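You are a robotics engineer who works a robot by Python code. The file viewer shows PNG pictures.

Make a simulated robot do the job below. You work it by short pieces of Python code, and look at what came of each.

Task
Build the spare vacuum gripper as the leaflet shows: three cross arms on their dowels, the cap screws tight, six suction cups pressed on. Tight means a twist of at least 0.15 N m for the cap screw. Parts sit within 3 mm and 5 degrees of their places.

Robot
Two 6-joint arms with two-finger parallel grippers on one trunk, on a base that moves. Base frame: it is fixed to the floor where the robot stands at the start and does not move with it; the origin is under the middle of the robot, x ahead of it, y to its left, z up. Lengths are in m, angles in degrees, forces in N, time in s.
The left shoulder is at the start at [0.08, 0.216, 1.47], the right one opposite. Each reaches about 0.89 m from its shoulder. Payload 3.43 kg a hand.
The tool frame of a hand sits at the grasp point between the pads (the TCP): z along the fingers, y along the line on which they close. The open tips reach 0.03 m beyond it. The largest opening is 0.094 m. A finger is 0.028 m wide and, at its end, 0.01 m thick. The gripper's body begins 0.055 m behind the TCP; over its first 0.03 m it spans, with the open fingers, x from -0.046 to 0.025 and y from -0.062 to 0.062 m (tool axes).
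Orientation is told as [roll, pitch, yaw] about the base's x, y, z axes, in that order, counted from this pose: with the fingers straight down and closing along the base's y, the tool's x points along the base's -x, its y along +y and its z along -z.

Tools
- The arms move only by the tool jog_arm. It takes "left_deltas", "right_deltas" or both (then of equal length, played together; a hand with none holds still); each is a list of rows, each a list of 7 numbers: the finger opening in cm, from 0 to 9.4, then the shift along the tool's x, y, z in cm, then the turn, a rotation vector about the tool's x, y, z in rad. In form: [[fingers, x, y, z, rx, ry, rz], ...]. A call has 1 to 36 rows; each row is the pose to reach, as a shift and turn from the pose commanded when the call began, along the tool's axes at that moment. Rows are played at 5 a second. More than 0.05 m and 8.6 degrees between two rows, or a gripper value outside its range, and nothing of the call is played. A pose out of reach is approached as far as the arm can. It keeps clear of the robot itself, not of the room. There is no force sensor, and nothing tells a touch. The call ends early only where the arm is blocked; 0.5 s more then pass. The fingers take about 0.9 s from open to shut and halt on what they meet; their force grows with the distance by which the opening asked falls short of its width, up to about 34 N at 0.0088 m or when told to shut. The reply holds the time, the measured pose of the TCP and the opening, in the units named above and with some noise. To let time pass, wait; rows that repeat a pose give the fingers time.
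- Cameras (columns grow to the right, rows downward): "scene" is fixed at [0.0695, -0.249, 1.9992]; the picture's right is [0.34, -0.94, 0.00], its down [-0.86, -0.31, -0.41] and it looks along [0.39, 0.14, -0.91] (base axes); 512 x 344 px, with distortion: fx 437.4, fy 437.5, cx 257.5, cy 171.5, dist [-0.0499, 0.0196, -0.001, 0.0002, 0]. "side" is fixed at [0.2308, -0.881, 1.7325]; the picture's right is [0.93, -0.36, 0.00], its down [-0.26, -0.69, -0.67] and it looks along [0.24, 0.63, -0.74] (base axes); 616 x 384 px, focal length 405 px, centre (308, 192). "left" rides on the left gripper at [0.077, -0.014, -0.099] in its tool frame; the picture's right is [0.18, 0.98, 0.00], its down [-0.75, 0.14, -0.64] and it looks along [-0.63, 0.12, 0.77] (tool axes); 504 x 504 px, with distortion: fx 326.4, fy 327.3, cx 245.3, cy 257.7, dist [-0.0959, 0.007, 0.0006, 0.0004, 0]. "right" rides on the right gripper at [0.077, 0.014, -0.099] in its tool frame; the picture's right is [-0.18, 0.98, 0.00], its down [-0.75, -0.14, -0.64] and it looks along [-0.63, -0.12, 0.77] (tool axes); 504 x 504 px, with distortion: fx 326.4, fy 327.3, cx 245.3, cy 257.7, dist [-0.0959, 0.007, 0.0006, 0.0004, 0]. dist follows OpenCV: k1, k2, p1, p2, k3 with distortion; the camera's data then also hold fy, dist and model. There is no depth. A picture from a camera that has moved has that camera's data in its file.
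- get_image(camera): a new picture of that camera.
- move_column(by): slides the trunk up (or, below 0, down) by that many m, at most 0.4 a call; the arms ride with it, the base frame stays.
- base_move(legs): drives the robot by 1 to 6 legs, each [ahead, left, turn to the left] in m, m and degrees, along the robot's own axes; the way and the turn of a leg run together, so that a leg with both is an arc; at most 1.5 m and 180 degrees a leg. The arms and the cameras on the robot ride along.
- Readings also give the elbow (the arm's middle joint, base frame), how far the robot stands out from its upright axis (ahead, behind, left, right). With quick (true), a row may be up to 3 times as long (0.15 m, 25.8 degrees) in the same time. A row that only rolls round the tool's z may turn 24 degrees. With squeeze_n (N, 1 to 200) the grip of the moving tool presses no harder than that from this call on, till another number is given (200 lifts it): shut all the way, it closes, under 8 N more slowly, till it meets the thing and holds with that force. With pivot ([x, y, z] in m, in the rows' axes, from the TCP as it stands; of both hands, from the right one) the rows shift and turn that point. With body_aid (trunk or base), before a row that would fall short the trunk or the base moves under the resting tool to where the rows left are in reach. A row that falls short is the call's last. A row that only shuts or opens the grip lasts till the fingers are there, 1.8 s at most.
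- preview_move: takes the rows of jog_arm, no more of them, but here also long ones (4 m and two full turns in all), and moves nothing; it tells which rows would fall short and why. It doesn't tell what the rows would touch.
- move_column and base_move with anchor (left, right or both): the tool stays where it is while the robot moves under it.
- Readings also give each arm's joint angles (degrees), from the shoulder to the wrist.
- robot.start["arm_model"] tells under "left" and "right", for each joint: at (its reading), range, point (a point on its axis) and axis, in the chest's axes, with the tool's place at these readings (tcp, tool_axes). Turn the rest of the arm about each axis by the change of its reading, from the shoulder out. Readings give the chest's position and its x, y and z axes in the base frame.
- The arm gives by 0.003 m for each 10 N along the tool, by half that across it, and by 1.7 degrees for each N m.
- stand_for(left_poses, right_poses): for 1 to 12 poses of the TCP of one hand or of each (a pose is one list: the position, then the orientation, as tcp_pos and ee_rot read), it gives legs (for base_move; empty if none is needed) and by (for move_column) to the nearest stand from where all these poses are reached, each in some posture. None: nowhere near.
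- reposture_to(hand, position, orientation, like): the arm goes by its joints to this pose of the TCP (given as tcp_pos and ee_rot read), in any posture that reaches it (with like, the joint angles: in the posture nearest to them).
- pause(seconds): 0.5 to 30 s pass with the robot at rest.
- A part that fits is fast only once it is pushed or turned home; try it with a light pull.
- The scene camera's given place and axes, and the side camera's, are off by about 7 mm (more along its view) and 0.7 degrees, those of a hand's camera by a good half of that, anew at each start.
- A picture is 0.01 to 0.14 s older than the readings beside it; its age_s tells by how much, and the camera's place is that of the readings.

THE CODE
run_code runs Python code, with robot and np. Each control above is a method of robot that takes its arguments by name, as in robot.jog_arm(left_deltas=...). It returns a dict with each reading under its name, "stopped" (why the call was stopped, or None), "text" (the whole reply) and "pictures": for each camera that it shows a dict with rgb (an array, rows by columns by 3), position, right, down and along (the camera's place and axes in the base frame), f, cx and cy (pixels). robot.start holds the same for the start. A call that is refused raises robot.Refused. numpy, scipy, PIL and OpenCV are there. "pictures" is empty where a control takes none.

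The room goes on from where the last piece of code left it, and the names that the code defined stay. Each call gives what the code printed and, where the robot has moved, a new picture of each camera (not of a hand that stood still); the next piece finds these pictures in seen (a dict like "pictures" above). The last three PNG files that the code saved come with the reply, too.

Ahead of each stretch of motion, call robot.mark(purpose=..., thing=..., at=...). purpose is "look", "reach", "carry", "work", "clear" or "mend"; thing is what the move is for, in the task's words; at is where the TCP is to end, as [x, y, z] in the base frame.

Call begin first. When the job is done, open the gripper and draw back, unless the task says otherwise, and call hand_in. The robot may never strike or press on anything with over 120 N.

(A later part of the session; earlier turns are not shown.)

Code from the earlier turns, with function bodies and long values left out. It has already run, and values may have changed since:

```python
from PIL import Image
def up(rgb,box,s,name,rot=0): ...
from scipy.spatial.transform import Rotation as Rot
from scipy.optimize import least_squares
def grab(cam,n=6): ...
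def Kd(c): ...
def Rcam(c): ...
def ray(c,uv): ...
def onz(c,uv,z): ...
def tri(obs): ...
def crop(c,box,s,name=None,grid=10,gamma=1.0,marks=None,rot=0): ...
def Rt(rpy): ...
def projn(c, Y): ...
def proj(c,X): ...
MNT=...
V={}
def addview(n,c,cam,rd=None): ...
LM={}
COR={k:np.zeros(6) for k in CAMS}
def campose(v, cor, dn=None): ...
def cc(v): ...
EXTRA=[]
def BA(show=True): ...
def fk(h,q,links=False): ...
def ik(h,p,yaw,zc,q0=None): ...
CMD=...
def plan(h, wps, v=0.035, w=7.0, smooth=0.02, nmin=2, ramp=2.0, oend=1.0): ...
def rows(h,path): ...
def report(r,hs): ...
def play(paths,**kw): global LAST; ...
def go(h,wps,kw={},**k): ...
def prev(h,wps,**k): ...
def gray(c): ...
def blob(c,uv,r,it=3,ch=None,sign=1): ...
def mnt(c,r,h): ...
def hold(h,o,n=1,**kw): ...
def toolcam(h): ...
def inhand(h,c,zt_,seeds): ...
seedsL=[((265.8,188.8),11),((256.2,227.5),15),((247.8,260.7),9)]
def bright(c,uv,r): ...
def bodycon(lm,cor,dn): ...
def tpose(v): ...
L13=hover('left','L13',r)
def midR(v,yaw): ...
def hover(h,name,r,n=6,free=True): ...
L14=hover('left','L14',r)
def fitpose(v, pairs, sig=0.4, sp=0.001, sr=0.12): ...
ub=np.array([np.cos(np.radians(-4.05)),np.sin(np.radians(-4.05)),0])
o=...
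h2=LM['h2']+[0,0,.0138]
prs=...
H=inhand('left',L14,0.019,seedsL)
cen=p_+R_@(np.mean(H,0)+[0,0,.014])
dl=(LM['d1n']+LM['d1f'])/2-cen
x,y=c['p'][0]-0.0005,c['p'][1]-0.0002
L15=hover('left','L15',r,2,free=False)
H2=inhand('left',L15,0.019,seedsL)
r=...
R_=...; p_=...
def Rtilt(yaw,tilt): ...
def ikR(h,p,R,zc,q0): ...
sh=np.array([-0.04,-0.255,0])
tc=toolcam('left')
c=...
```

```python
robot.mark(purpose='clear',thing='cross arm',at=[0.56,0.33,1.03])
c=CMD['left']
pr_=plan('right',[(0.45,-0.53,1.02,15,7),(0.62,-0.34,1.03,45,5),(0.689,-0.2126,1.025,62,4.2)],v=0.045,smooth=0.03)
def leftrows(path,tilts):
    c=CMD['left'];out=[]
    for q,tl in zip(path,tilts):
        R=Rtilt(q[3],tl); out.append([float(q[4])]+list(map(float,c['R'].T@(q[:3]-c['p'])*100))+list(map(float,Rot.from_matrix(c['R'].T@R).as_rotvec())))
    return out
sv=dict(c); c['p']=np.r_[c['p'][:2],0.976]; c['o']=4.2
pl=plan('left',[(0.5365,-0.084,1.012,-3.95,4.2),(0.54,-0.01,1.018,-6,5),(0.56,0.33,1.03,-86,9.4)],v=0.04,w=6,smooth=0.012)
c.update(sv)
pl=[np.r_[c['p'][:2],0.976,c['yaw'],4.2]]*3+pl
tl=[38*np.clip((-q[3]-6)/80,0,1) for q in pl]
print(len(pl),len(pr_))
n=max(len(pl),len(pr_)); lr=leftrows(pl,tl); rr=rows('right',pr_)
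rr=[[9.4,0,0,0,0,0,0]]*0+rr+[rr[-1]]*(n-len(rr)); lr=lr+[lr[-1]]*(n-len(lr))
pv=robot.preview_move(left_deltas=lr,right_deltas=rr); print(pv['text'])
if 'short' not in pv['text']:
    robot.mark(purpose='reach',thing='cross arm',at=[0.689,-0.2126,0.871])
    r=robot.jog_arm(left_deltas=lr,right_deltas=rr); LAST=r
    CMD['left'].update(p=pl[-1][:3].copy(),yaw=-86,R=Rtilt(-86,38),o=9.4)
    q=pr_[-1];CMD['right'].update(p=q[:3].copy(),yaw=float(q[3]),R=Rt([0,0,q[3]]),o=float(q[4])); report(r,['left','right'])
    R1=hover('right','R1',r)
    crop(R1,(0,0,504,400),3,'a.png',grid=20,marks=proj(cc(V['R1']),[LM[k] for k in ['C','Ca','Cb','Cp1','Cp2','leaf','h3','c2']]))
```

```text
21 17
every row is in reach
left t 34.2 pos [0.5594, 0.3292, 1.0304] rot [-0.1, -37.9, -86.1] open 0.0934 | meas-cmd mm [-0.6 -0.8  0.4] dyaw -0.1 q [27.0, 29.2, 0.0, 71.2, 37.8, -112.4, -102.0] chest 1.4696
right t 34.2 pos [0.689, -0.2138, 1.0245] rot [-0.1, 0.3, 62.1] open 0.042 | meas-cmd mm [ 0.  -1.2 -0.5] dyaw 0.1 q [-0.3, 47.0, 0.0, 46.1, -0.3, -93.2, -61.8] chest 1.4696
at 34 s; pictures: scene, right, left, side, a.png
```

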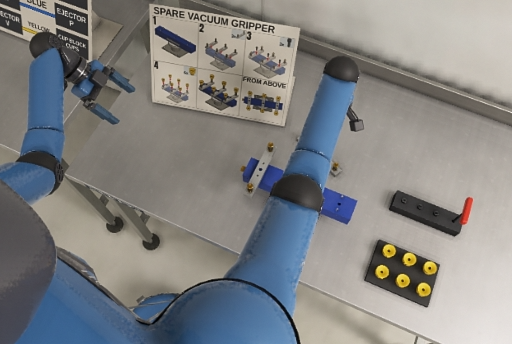

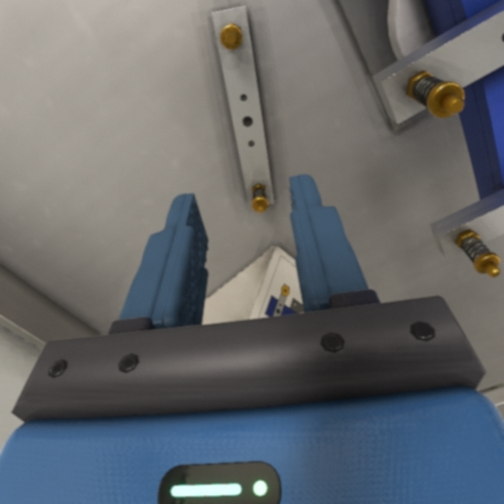

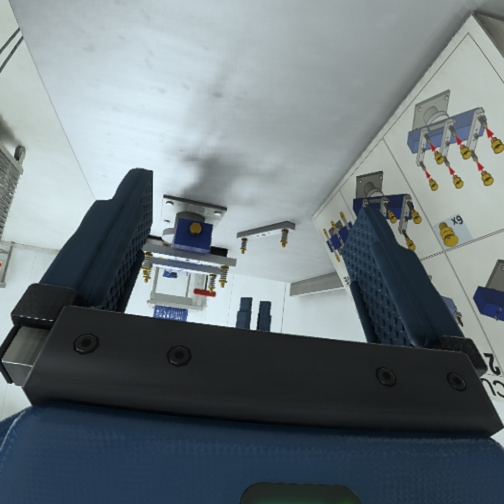

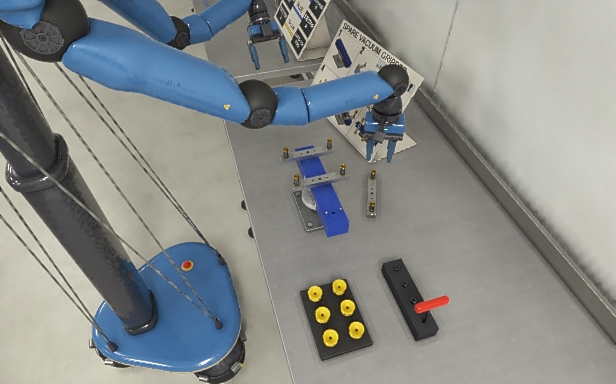

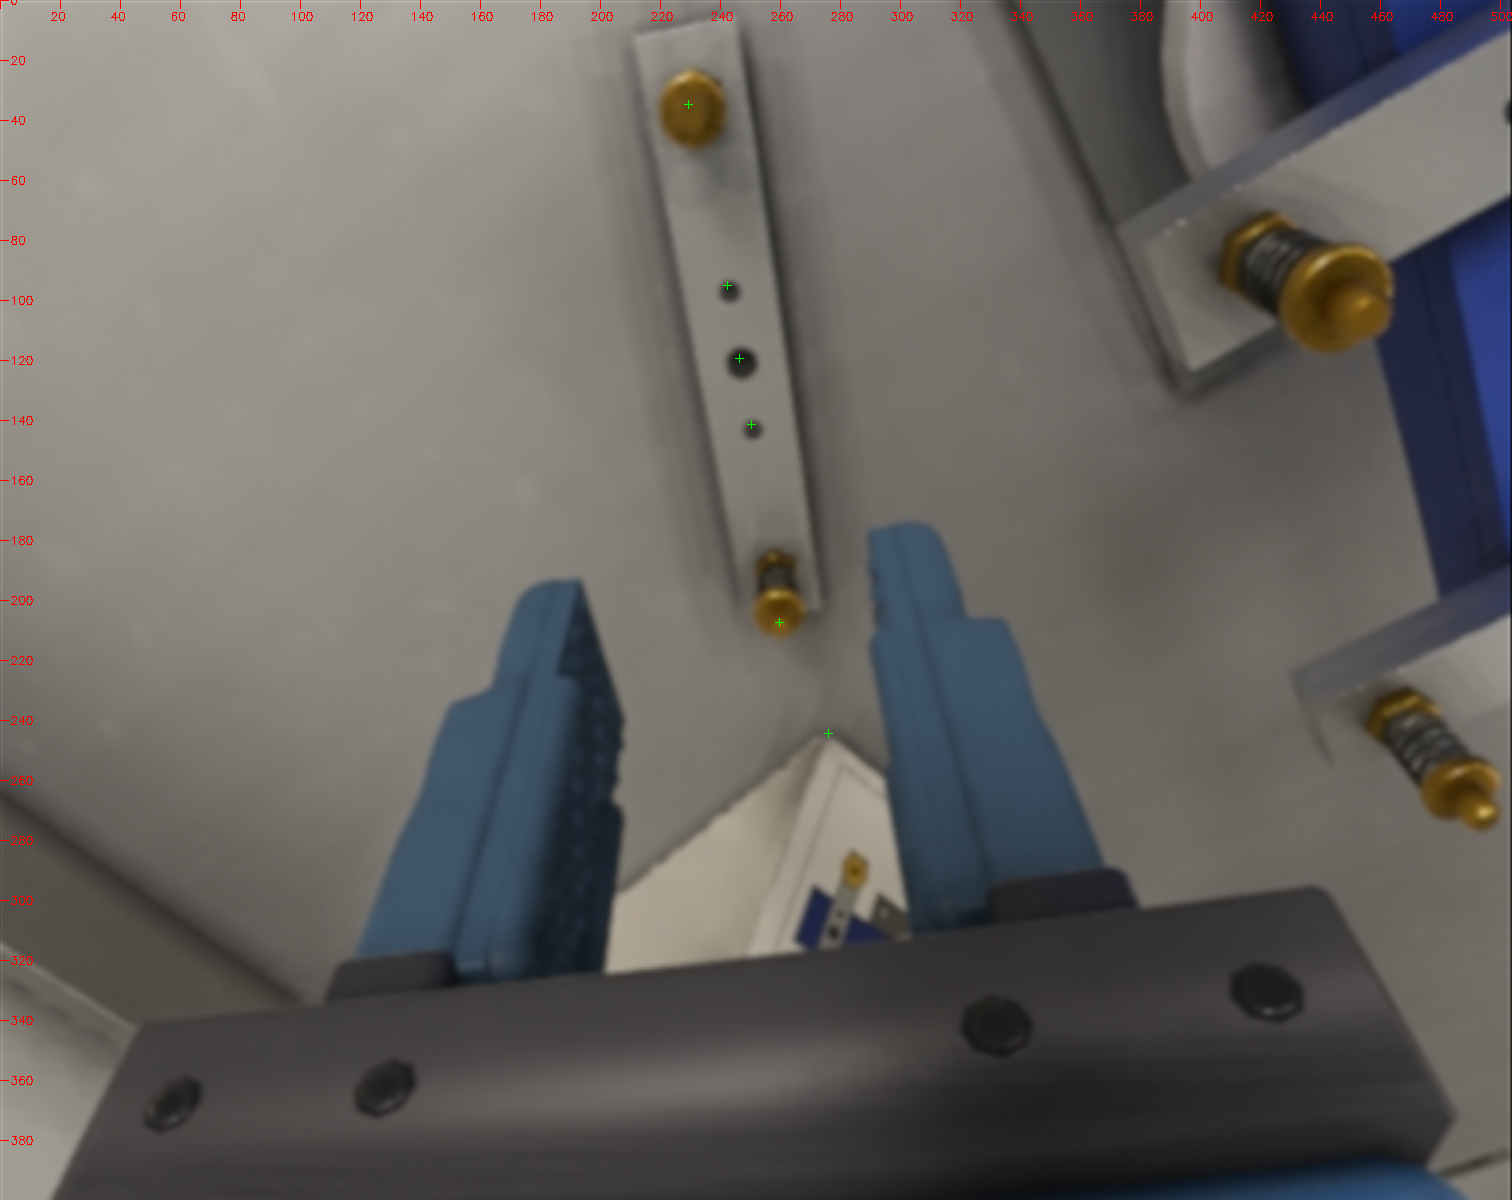

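```python
V['R1']['obs']={'C':blob(R1,(247.2,121),9)[0],'Cb':blob(R1,(243.2,97),6.5)[0],'Ca':blob(R1,(250.8,143),6)[0],'Cp2':(230.8,36.8),'Cp1':(260,208),'leaf':(276.2,245.5),'T2f':(454,104.3),'T1f':(493.5,271)}
def column(by):
    global LAST
    z0=LAST['chest position'][2]
    r=robot.move_column(by=by); LAST=r; dz=r['chest position'][2]-z0
    for h in CMD: CMD[h]['p']=CMD[h]['p']+[0,0,by]
    print('dz',dz); report(r,['left','right']); return r
robot.mark(purpose='reach',thing='cross arm',at=[0.689,-0.2126,0.871])
r=column(-0.10)
R2=hover('right','R2',r)
crop(R2,(0,0,504,400),3,'a.png',grid=20,marks=proj(cc(V['R2']),[LM[k] for k in ['C','Ca','Cb','Cp1','Cp2','leaf','h3','c2']]))
```

```text
dz -0.09949999999999992
left t 36.0 pos [0.5597, 0.3311, 0.9309] rot [-0.1, -37.9, -86.1] open 0.0934 | meas-cmd mm [-0.3  1.1  0.9] dyaw -0.1 q [27.0, 29.2, 0.0, 71.3, 37.7, -112.4, -102.0] chest 1.3701
right t 36.0 pos [0.6901, -0.2127, 0.925] rot [-0.2, 0.3, 62.1] open 0.042 | meas-cmd mm [ 1.1 -0.1  0. ] dyaw 0.1 q [-0.4, 47.2, 0.0, 45.9, -0.3, -93.1, -61.8] chest 1.3701
Traceback (most recent call last):
  File "code34", line 12, in <module>
    crop(R2,(0,0,504,400),3,'a.png',grid=20,marks=proj(cc(V['R2']),[LM[k] for k in ['C','Ca','Cb','Cp1','Cp2','leaf','h3','c2']]))
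    ~~~~^^^^^^^^^^^^^^^^^^^^^^^^^^^^^^^^^^^^^^^^^^^^^^^^^^^^^^^^^^^^^^^^^^^^^^^^^^^^^^^^^^^^^^^^^^^^^^^^^^^^^^^^^^^^^^^^^^^^^^^^^^
  File "code2", line 48, in crop
    cv2.drawMarker(im,p,(0,255,0),cv2.MARKER_CROSS,9,1)
    ~~~~~~~~~~~~~~^^^^^^^^^^^^^^^^^^^^^^^^^^^^^^^^^^^^^
cv2.error: OpenCV(4.12.0) :-1: error: (-5:Bad argument) in function 'drawMarker'
> Overload resolution failed:
>  - Can't parse 'position'. Sequence item with index 0 has a wrong type
>  - Can't parse 'position'. Sequence item with index 0 has a wrong type
at 36 s; pictures: scene, right, left, side
```

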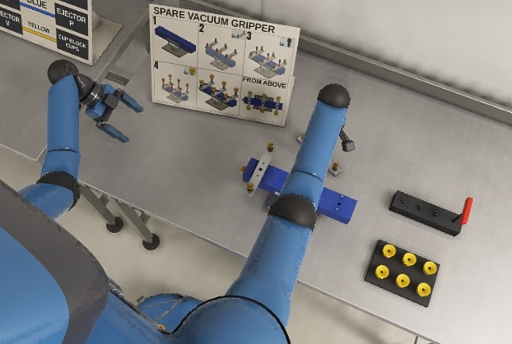

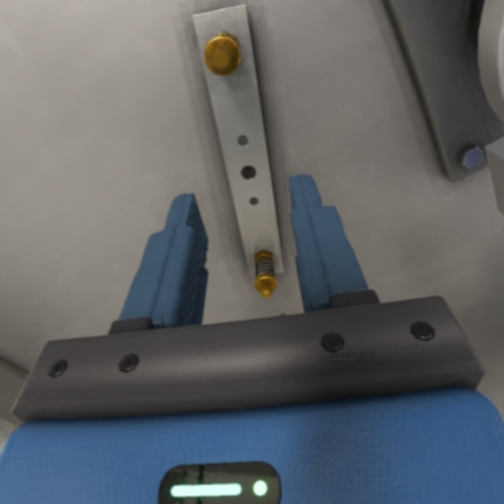

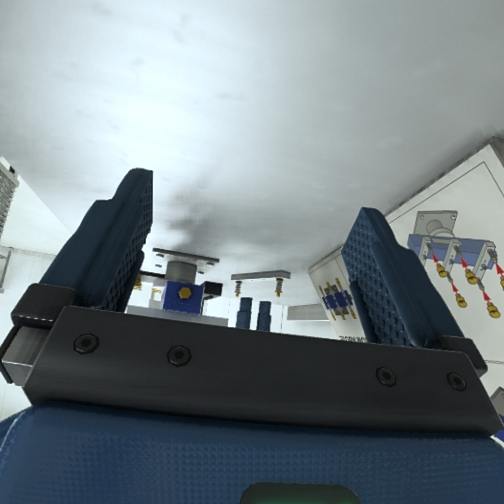

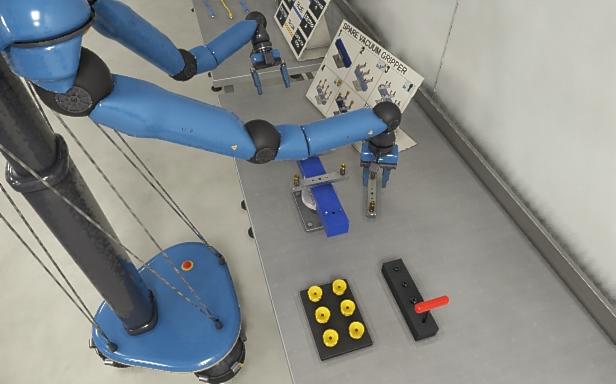

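```python
_crop=crop
def crop(c,box,s,name=None,marks=None,**k):
    if marks is not None: marks=[m for m in marks if np.all(np.abs(m)<2000)]
    return _crop(c,box,s,name,marks=marks,**k)
V['R2']['obs']={'C':blob(R2,(248.5,172),12)[0],'Cb':blob(R2,(242.5,140),9)[0],'Ca':blob(R2,(253.5,201),8)[0],'Cp1':(265.8,293.5),'Cp2':(221.3,55)}
rep=BA(show=['C','Ca','Cb','Cp1','Cp2','h3']);print(rep['R1'],rep['R2'],V['R1']['dn']*1000,V['R2']['dn']*1000)
a=crop(R2,(195,20,255,90),9,marks=[V['R2']['obs']['Cp2']]);b=crop(R2,(235,240,295,310),9,marks=[V['R2']['obs']['Cp1']])
Image.fromarray(np.hstack([a,b])).save('a.png')
d=LM['Cp1']-LM['Cp2'];yawC=np.degrees(np.arctan2(d[1],d[0]));p_,R_=tpose(V['R2']);print(yawC,p_-CMD['right']['p'],Rot.from_matrix(R_@np.diag([-1,1,-1])).as_euler('xyz',degrees=True))
```

```text
cost 54.5 n 248
scene [  7.83   0.32 -11.76] [-0.56  0.1   0.36] sd [3.84 3.18 2.68] [0.2  0.15 0.07]
side [-4.04 -5.29  2.55] [ 0.04 -0.29 -0.06] sd [2.81 1.88 3.24] [0.14 0.13 0.12]
left [ 2.6  -4.3   0.84] [-0.05  0.31  0.05] sd [0.46 0.42 0.69] [0.1  0.11 0.09]
right [ 1.94 -0.21 -1.46] [-0.32 -0.27  0.28] sd [0.64 0.67 0.78] [0.21 0.18 0.17]
C [ 0.6886 -0.2121  0.8526] [0.5 0.4 0.7]
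Ca [ 0.6976 -0.1955  0.8526] [0.5 0.4 0.7]
Cb [ 0.6796 -0.2287  0.8526] [0.5 0.4 0.7]
Cp1 [ 0.7187 -0.1563  0.8869] [0.5 0.5 0.7]
Cp2 [ 0.6578 -0.2684  0.8869] [0.5 0.4 0.7]
h3 [ 0.5206 -0.3055  0.9434] [0.5 0.5 0.7]
res S {'Ap1': [-0.2, -0.9], 'Ap2': [-0.3, -0.9]}
{'C': [-0.1, -0.0], 'Cb': [-0.0, -0.0], 'Ca': [0.0, -0.2], 'Cp2': [0.0, -0.2], 'Cp1': [0.0, 0.5], 'leaf': [0.0, 0.0]} {'C': [0.0, 0.1], 'Cb': [0.0, -0.3], 'Ca': [-0.0, 0.1], 'Cp1': [0.1, -0.3], 'Cp2': [-0.1, 0.2]} [-0.0651 -0.2272  0.1693 -0.3773  0.0286 -0.1128] [ 0.0809  0.0045 -0.2458 -0.406   0.2121  0.5632]
61.48124096153641 [ 0.0006 -0.     -0.0002] [-0.1002  0.1762 62.0824]
at 36 s; pictures: a.png
```

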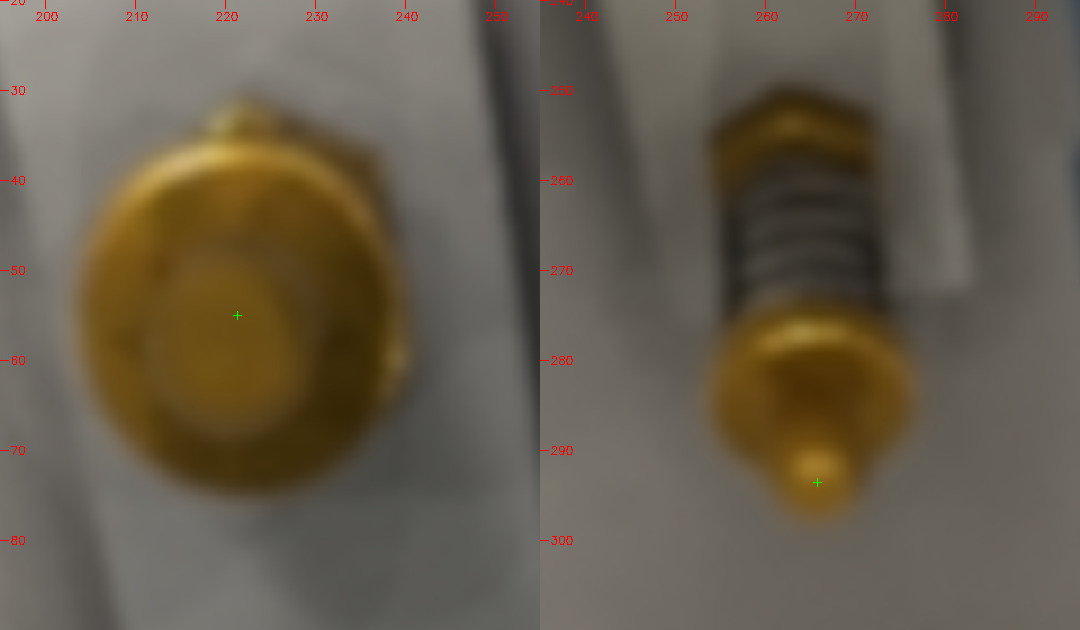

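```python
V['R2']['obs'].update(Cp1=(265.7,294.3),Cp2=(220.2,58.2)); V['R1']['obs'].pop('Cp1');V['R1']['obs'].pop('Cp2')
rep=BA(show=['C','Ca','Cb','Cp1','Cp2','h3']);print(rep['R1'],rep['R2'])
d=LM['Cp1']-LM['Cp2'];yawC=np.degrees(np.arctan2(d[1],d[0]));p_,R_=tpose(V['R2']);e=p_-CMD['right']['p'];print(yawC,e)
t=LM['C']-e
r=go('right',[(t[0],t[1],0.90,yawC,4.0),(t[0],t[1],0.8715,yawC,4.0)],v=0.02,smooth=0.005)
R3=hover('right','R3',r,4)
r=hold('right',0.0)
R4=hover('right','R4',r,free=False)
a=crop(R3,(130,0,360,340),3.5,grid=20);b=crop(R4,(130,0,360,340),3.5,grid=20)
Image.fromarray(np.hstack([a,b])).save('a.png')
```

```text
cost 54.9 n 244
scene [  7.81   0.34 -11.75] [-0.57  0.1   0.39] sd [3.86 3.18 2.69] [0.2  0.15 0.07]
side [-3.74 -5.29  2.83] [ 0.06 -0.29 -0.04] sd [2.82 1.88 3.25] [0.14 0.13 0.12]
left [ 2.52 -4.27  0.8 ] [-0.06  0.29  0.09] sd [0.46 0.42 0.7 ] [0.1  0.11 0.09]
right [ 2.57  0.27 -1.48] [-0.16 -0.16  0.3 ] sd [0.63 0.66 0.78] [0.2  0.18 0.17]
C [ 0.6888 -0.2122  0.8525] [0.5 0.4 0.7]
Ca [ 0.6977 -0.1955  0.8525] [0.5 0.4 0.7]
Cb [ 0.6797 -0.2288  0.8525] [0.5 0.4 0.7]
Cp1 [ 0.7191 -0.1559  0.887 ] [0.5 0.5 0.7]
Cp2 [ 0.6583 -0.2683  0.8869] [0.5 0.4 0.7]
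h3 [ 0.5208 -0.3055  0.9434] [0.5 0.5 0.7]
res S {'Ap1': [-0.2, -1.0], 'Ap2': [-0.4, -0.9]}
{'C': [-0.1, -0.0], 'Cb': [-0.0, -0.1], 'Ca': [0.0, -0.1], 'leaf': [0.1, -0.0]} {'C': [-0.0, 0.3], 'Cb': [-0.1, 0.0], 'Ca': [-0.1, 0.2], 'Cp1': [0.1, -0.4], 'Cp2': [0.0, -0.2]}
61.59538937472021 [ 0.0005 -0.0002 -0.0001]
right t 37.3 pos [0.6891, -0.2135, 0.8717] rot [-0.2, 0.1, 61.8] open 0.04 | meas-cmd mm [ 0.9 -1.5  0.2] dyaw 0.2 q [-0.4, 49.6, 0.0, 31.3, -0.2, -80.8, -61.4] chest 1.3701
right t 38.1 pos [0.6895, -0.2125, 0.8703] rot [-0.1, 0.2, 61.8] open 0.0233 | meas-cmd mm [ 1.3 -0.5 -1.2] dyaw 0.2 q [-0.4, 49.8, 0.0, 30.9, -0.2, -80.6, -61.4] chest 1.3701
at 38 s; pictures: scene, right, side, a.png
```

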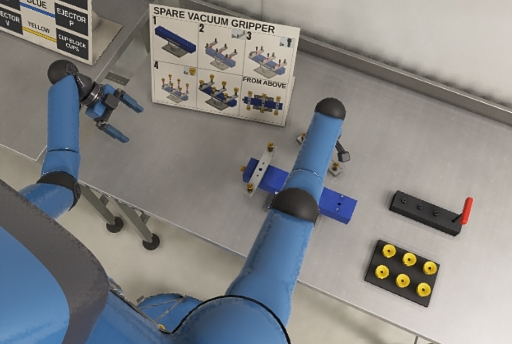

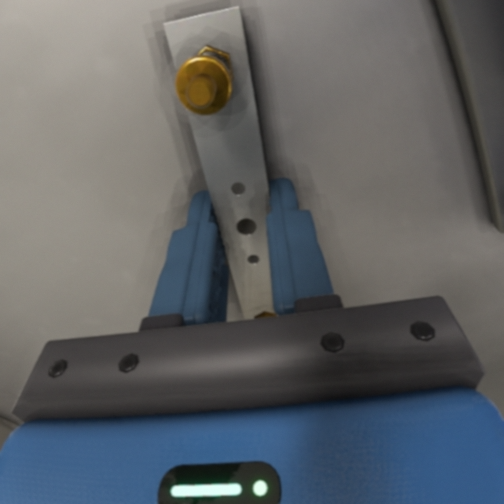

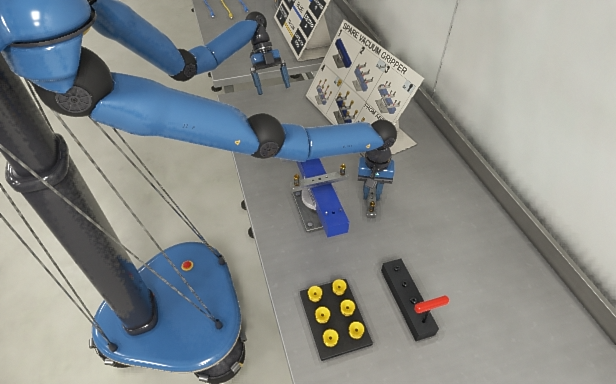

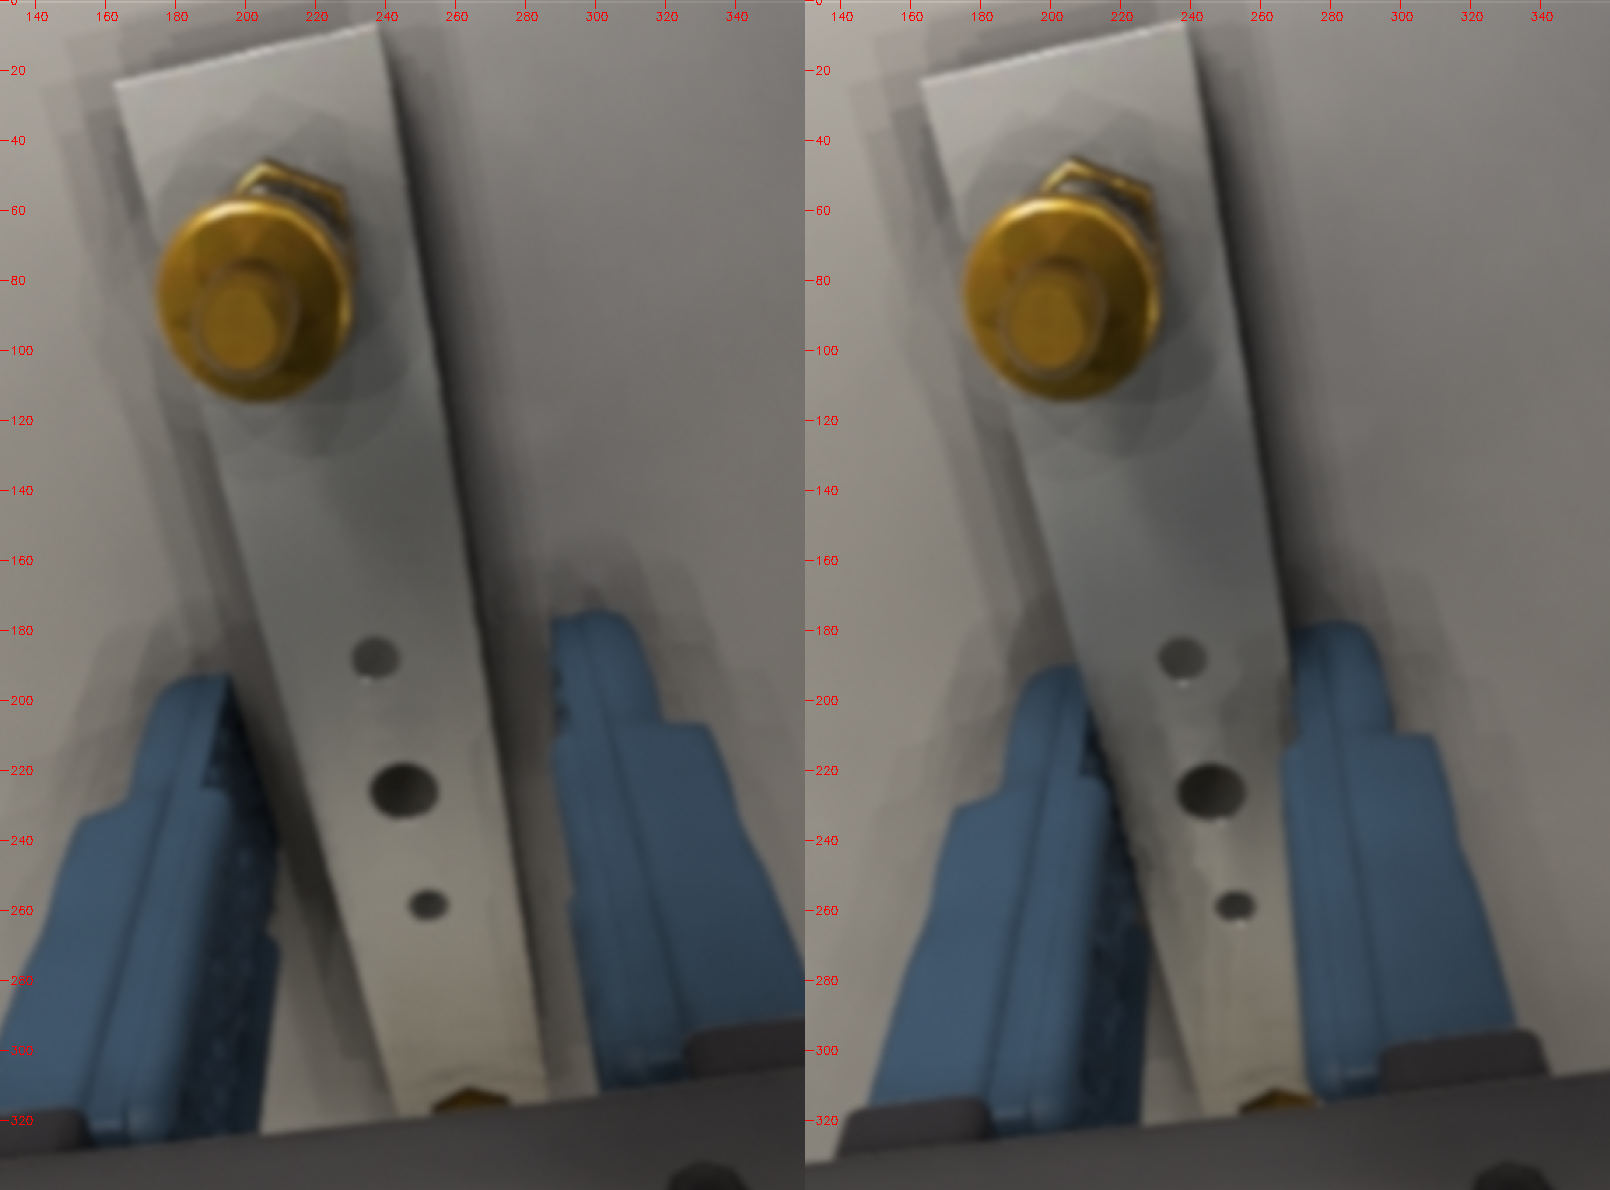

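```python
V['R3']['obs']={'C':blob(R3,(245.5,226),15)[0],'Cb':blob(R3,(237.3,188),11)[0],'Ca':blob(R3,(252.3,258.5),9)[0],'Cp2':(198.7,93.7)}
seedsR=[((237.8,188),11),((246,226),15),((253,258.7),9)]
YB=-4.05
robot.mark(purpose='carry',thing='cross arm',at=[0.521,-0.3056,0.976])
r=column(0.08)
w=[(0.672,-0.28,0.995,45,0),(0.59,-0.358,1.0,8,0),(0.517,-0.361,0.9985,YB,0)]
p=plan('right',w,v=0.04,smooth=0.025); pv=robot.preview_move(right_deltas=rows('right',p)); print(pv['text'])
if 'short' not in pv['text']:
    r=play({'right':p})
    R5=hover('right','R5',r); print(inhand('right',R4,0.019,seedsR),inhand('right',R5,0.019,seedsR))
    crop(R5,(0,0,504,400),3,'a.png',grid=20,marks=proj(cc(V['R5']),[LM[k] for k in ['h3','d3f','c2']]))
```

```text
dz 0.0795999999999999
left t 39.6 pos [0.5606, 0.3302, 1.0093] rot [-0.1, -37.9, -86.0] open 0.0934 | meas-cmd mm [ 0.6  0.2 -0.7] dyaw 0.0 q [27.0, 29.2, 0.0, 71.2, 37.7, -112.2, -102.0] chest 1.4497
right t 39.6 pos [0.6884, -0.2129, 0.9494] rot [-0.1, 0.2, 61.8] open 0.0233 | meas-cmd mm [ 0.2 -0.9 -2.1] dyaw 0.2 q [-0.4, 49.6, 0.0, 31.2, -0.2, -80.8, -61.4] chest 1.4497
every row is in reach
right t 42.5 pos [0.5172, -0.3622, 0.9987] rot [0.2, 0.1, -4.3] open 0.0233 | meas-cmd mm [ 0.2 -1.2  0.2] dyaw -0.25 q [18.6, 18.9, 0.0, 93.1, 0.2, -112.2, -14.3] chest 1.4498
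[array([ 0.0183, -0.0001,  0.019 ]), array([-0.0006, -0.0002,  0.019 ]), array([-0.0197, -0.0003,  0.019 ])] [array([ 0.0182, -0.0003,  0.019 ]), array([-0.0007, -0.0002,  0.019 ]), array([-0.0198, -0.0003,  0.019 ])]
at 42 s; pictures: scene, right, left, side, a.png
```

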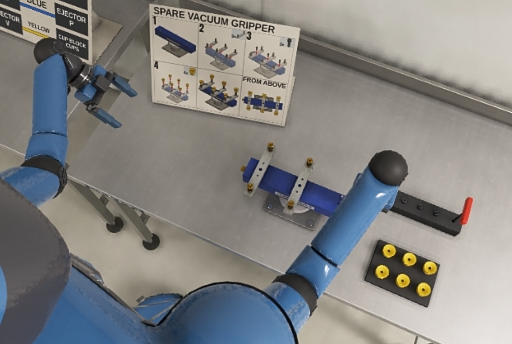

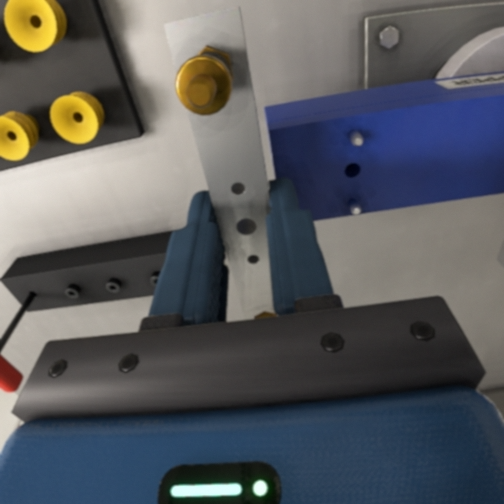

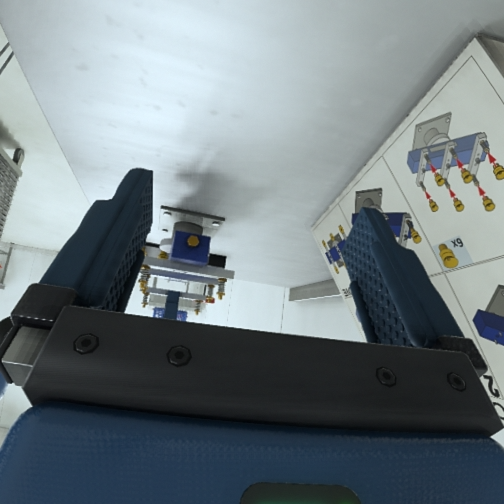

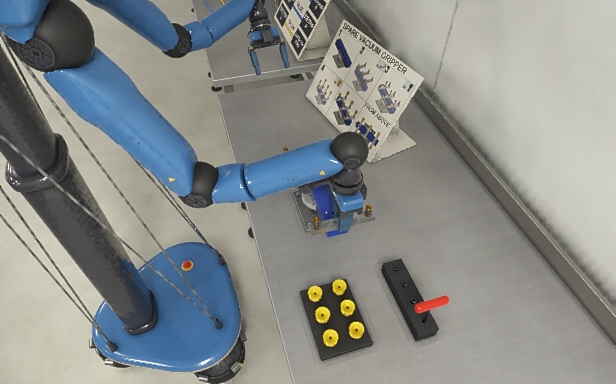

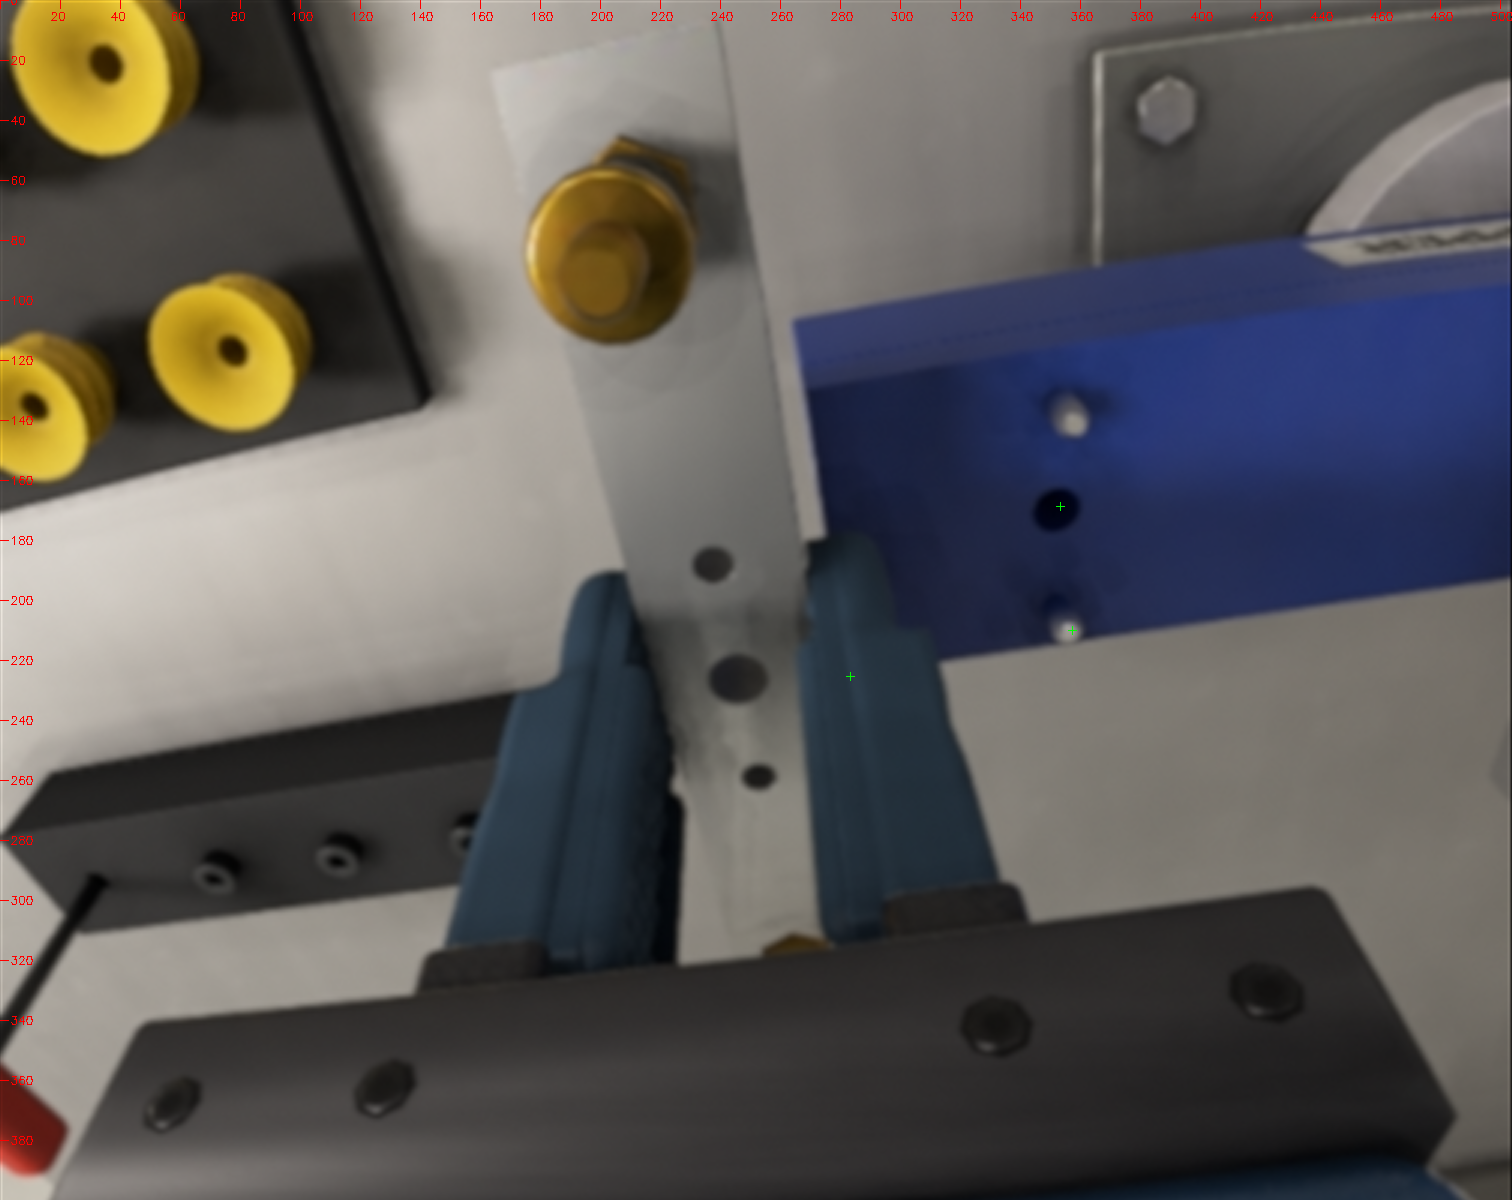

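```python
V['R5']['obs']={'h3':blob(R5,(352.3,169.7),11,ch=2)[0],'d3n':bright(R5,(358,141),5.5),'d3f':bright(R5,(356,210.8),5.5),'u4':blob(R5,(35.5,21.3),11)[0],'u1':blob(R5,(77.7,117),9)[0],'u2':blob(R5,(11.7,135.3),8)[0],
 's3':(71.7,292.5),'s2':(112.5,287),'kh':(32,293.5)}
CEN={'left':[blob(L13,uv,r_)[0] for uv,r_ in seedsL],'right':[blob(R4,uv,r_)[0] for uv,r_ in seedsR]}
CENR={h:[Rcam(V[h[0].upper()+'0']['c'])@ray(V[h[0].upper()+'0']['c'],uv) for uv in CEN[h]] for h in CEN}
def cencon(lm,cor,dn):
    r=[]
    for h in CEN:
        m,Rm=MNT[h];p=m+cor[h][:3];R=Rot.from_rotvec(cor[h][3:]).as_matrix()@Rm
        for v in CENR[h]:
            d=R.T@v; r.append((p+d*(0.019-p[2])/d[2])[1]/0.0002)
    return np.array(r)
EXTRA[:]=[bodycon,cencon]
rep=BA(show=['h1','h2','h3','d3n','d3f','C','s1','s2','s3','kh','u1','u2','u3','u4','u5','u6']); print(rep['R5'],rep['R3'])
p3,R3_=tpose(V['R3']); zr=p3[2]-LM['C'][2]; print('zr',zr)
p_,R_=tpose(V['R5']);H=inhand('right',R5,zr,seedsR);print(H,p_-CMD['right']['p'],V['R5']['dn']*1000)
cen=p_+R_@(np.mean(H,0)+[0,0,.014]); dl=(LM['d3n']+LM['d3f'])/2-cen; print(dl)
t=CMD['right']['p']+dl+[0,0,0.003]; print(t)
```

```text
cost 61.5 n 278
scene [  7.76   0.78 -11.39] [-0.55  0.07  0.4 ] sd [3.72 2.95 2.24] [0.19 0.14 0.06]
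side [-3.33 -6.04  2.52] [ 0.04 -0.26 -0.02] sd [2.71 1.73 3.08] [0.14 0.13 0.12]
left [ 2.47 -4.61  0.85] [-0.06  0.27  0.12] sd [0.42 0.29 0.63] [0.1  0.1  0.08]
right [ 2.86  0.77 -1.38] [-0.11 -0.04  0.3 ] sd [0.5  0.37 0.67] [0.15 0.13 0.1 ]
C [ 0.6889 -0.2124  0.8523] [0.4 0.4 0.6]
d3f [ 0.5402 -0.3073  0.9531] [0.5 0.3 0.6]
d3n [ 0.5019 -0.3045  0.9531] [0.4 0.3 0.7]
h1 [ 0.5365 -0.0869  0.9434] [0.4 0.2 0.6]
h2 [ 0.5288 -0.1964  0.9434] [0.4 0.2 0.6]
h3 [ 0.521  -0.3059  0.9433] [0.4 0.3 0.6]
kh [ 0.6099 -0.6136  0.8748] [0.9 1.  1.2]
s1 [ 0.6202 -0.4736  0.8816] [1.  0.9 1.1]
s2 [ 0.6168 -0.5186  0.8816] [0.8 0.8 1.1]
s3 [ 0.6135 -0.5631  0.8816] [0.8 0.9 1.1]
u1 [ 0.4696 -0.4682  0.8736] [0.6 0.6 0.8]
u2 [ 0.4659 -0.5233  0.8736] [0.6 0.8 0.9]
u3 [ 0.4617 -0.5784  0.8736] [1.  0.9 0.9]
u4 [ 0.4098 -0.4641  0.8736] [0.6 0.6 0.9]
u5 [ 0.4058 -0.5194  0.8736] [0.7 0.6 0.9]
u6 [ 0.4018 -0.5741  0.8736] [1.  0.9 0.9]
res S {'Ap1': [-0.2, -1.0], 'Ap2': [-0.4, -1.0]}
{'h3': [0.1, 0.3], 'd3n': [0.1, 0.1], 'd3f': [-0.1, -0.5], 'u4': [-0.0, -0.0], 'u1': [-0.0, -0.1], 'u2': [0.0, -0.0], 's3': [-0.0, 0.0], 's2': [-0.0, 0.1], 'kh': [0.2, -0.0]} {'C': [0.0, 0.2], 'Cb': [0.0, 0.1], 'Ca': [0.1, -0.1], 'Cp2': [-0.0, -0.2]}
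zr 0.019378574850694386
[array([ 0.0183, -0.0001,  0.0194]), array([-0.0007, -0.0001,  0.0194]), array([-0.0198, -0.0001,  0.0194])] [-0.0002 -0.0004 -0.0001] [-0.2512  0.2237 -0.1842  0.4591  0.5527  0.0328]
[ 0.0035  0.0556 -0.0119]
[ 0.5205 -0.3054  0.9896]
at 42 s; pictures: none, as the robot has not moved
```

```python
r=go('right',[(t[0],t[1],0.9985,YB+.1,0),(t[0],t[1],t[2],YB+.1,0)],v=0.022,smooth=0.006)
R6=hover('right','R6',r)
h2=LM['h2']+[0,0,.0138]
pr=proj(cc(V['R6']),[h2-ub*.0192,h2,h2+ub*.0192,LM['u1'],LM['u4'],LM['s1'],LM['s2'],LM['s3']]);print(pr)
crop(R6,(0,0,504,400),3,'a.png',grid=20,marks=pr)
```

```text
right t 44.0 pos [0.5215, -0.3054, 0.9892] rot [0.2, 0.1, -4.2] open 0.0233 | meas-cmd mm [ 1.   0.  -0.4] dyaw -0.25 q [11.6, 16.9, 0.0, 94.5, 0.2, -111.4, -7.4] chest 1.4498
[[489.4374 134.7483]
 [479.4676 175.1888]
 [470.1491 210.3628]
 [  2.6662 138.9572]
 [-46.4906  50.6549]
 [ 98.7737 294.9997]
 [ 57.5452 300.1993]
 [ 19.9549 304.9294]]
at 44 s; pictures: scene, right, side, a.png
```

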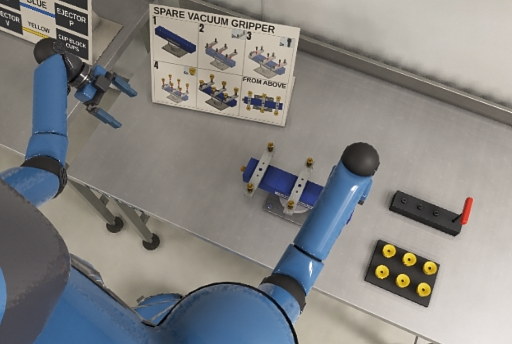

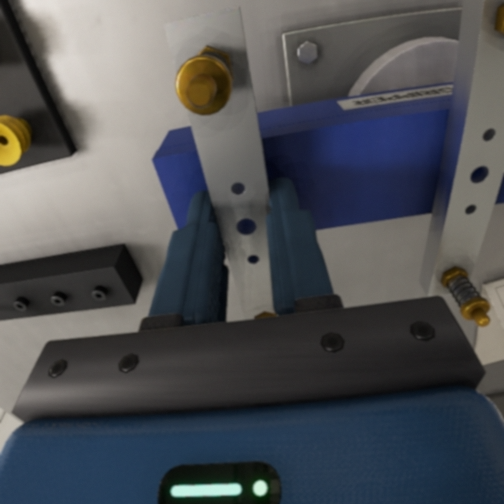

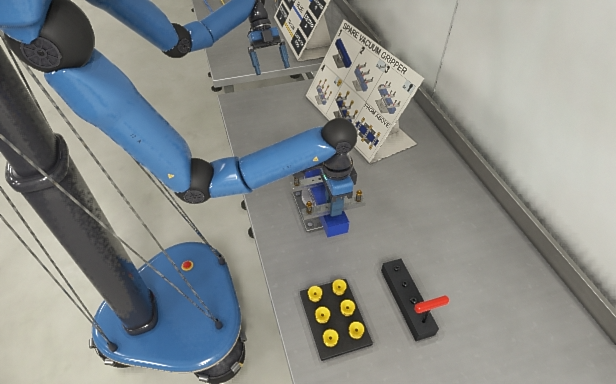

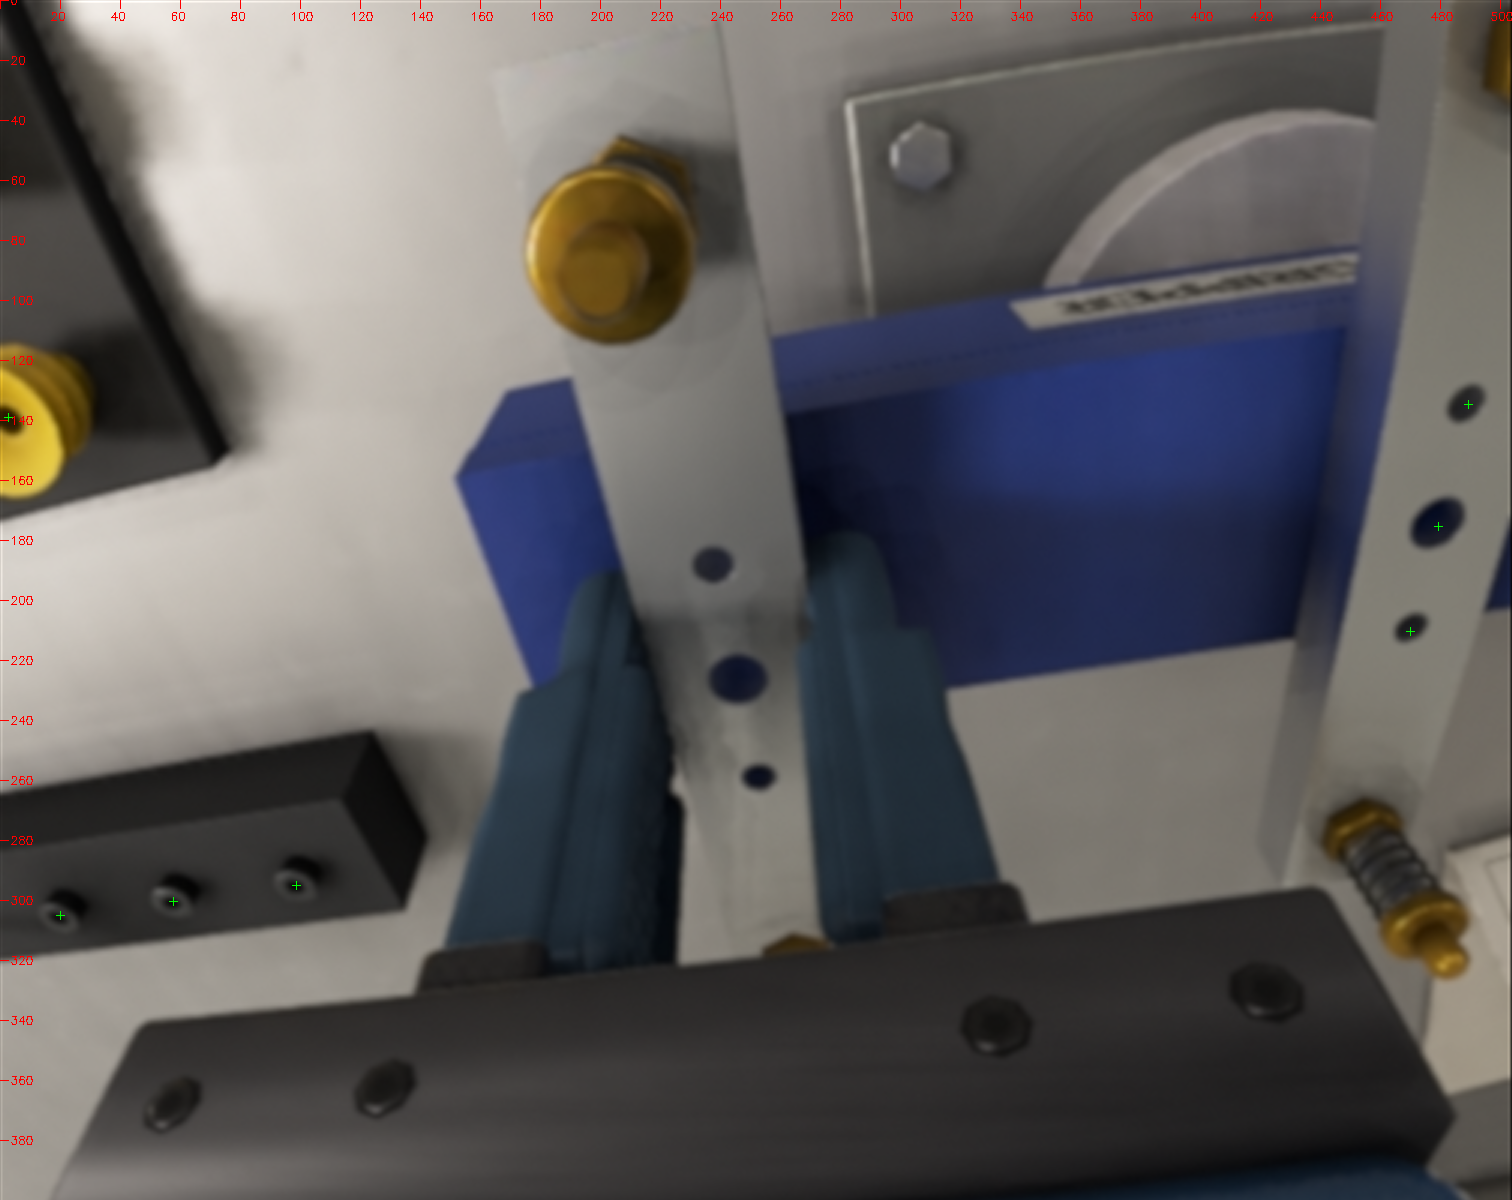

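```python
o6={'P2n':blob(R6,(488.8,134.3),9)[0],'P2':blob(R6,(479.3,174.2),13)[0],'P2f':blob(R6,(470.3,209.3),8.5)[0]}
prs=[(h2-ub*.0192,o6['P2n']),(h2,o6['P2']),(h2+ub*.0192,o6['P2f']),(LM['s1'],(98.5,294.5)),(LM['s2'],(57.5,300)),(LM['s3'],(19.9,304.8)),(LM['u1'],(3,139.5))]
p_,R_=fitpose(V['R6'],prs)
H=inhand('right',R6,zr,seedsR);cen=p_+R_@(np.mean(H,0)+[0,0,.014]); dl=(LM['d3n']+LM['d3f'])/2-cen; print(dl*1000,Rot.from_matrix(R_@np.diag([-1,1,-1])).as_euler('xyz',degrees=True))
if np.hypot(*dl[:2])<0.0015:
    c=CMD['right']; x,y=c['p'][:2]+dl[:2]*0.8
    r=play({'right':[np.array([x,y,z,YB+.15,0]) for z in (0.9885,0.9866,0.9838,0.981)]})
    R7=hover('right','R7',r,2,free=False); H2=inhand('right',R7,zr,seedsR); print(H2)
    if r['right_tcp_pos'][2]<0.9830 and np.abs(np.array(H2)-H).max()<0.0005:
        robot.mark(purpose='work',thing='cross arm',at=[0.521,-0.3059,0.9765])
        r=play({'right':[np.array([x,y,z,YB+.15,0]) for z in (0.978,0.975,0.973)]})
        R8=hover('right','R8',r,4,free=False); print(inhand('right',R8,zr,seedsR))
        crop(R8,(130,100,360,300),5,'a.png',grid=20)
```

```text
fit dn [ 0.08 -0.08  0.48] [ 0.08  0.01 -0.03] res px [ 0.3 -0.5 -0.1  0.2 -0.5  0.5  0.4  0.3  0.1  0.1  0.1  0.1 -0.2 -0.6]
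[-0.7545 -0.3608 -3.3806] [ 0.1745  0.0618 -4.1017]
right t 45.2 pos [0.5199, -0.3069, 0.9808] rot [0.3, 0.0, -4.1] open 0.0233 | meas-cmd mm [-0.  -1.2 -0.2] dyaw -0.2 q [11.8, 16.4, 0.0, 93.6, 0.3, -110.0, -7.6] chest 1.4498
[array([ 0.0183, -0.    ,  0.0194]), array([-0.0007, -0.    ,  0.0194]), array([-0.0199, -0.0001,  0.0194])]
right t 46.0 pos [0.521, -0.3073, 0.9767] rot [0.1, 0.1, -4.2] open 0.0233 | meas-cmd mm [ 1.1 -1.6  3.7] dyaw -0.3 q [11.8, 16.3, 0.0, 92.7, 0.1, -109.1, -7.6] chest 1.4494
[array([ 0.0184, -0.0001,  0.0194]), array([-0.0007, -0.    ,  0.0194]), array([-0.0199, -0.0001,  0.0194])]
at 46 s; pictures: scene, right, side, a.png
```

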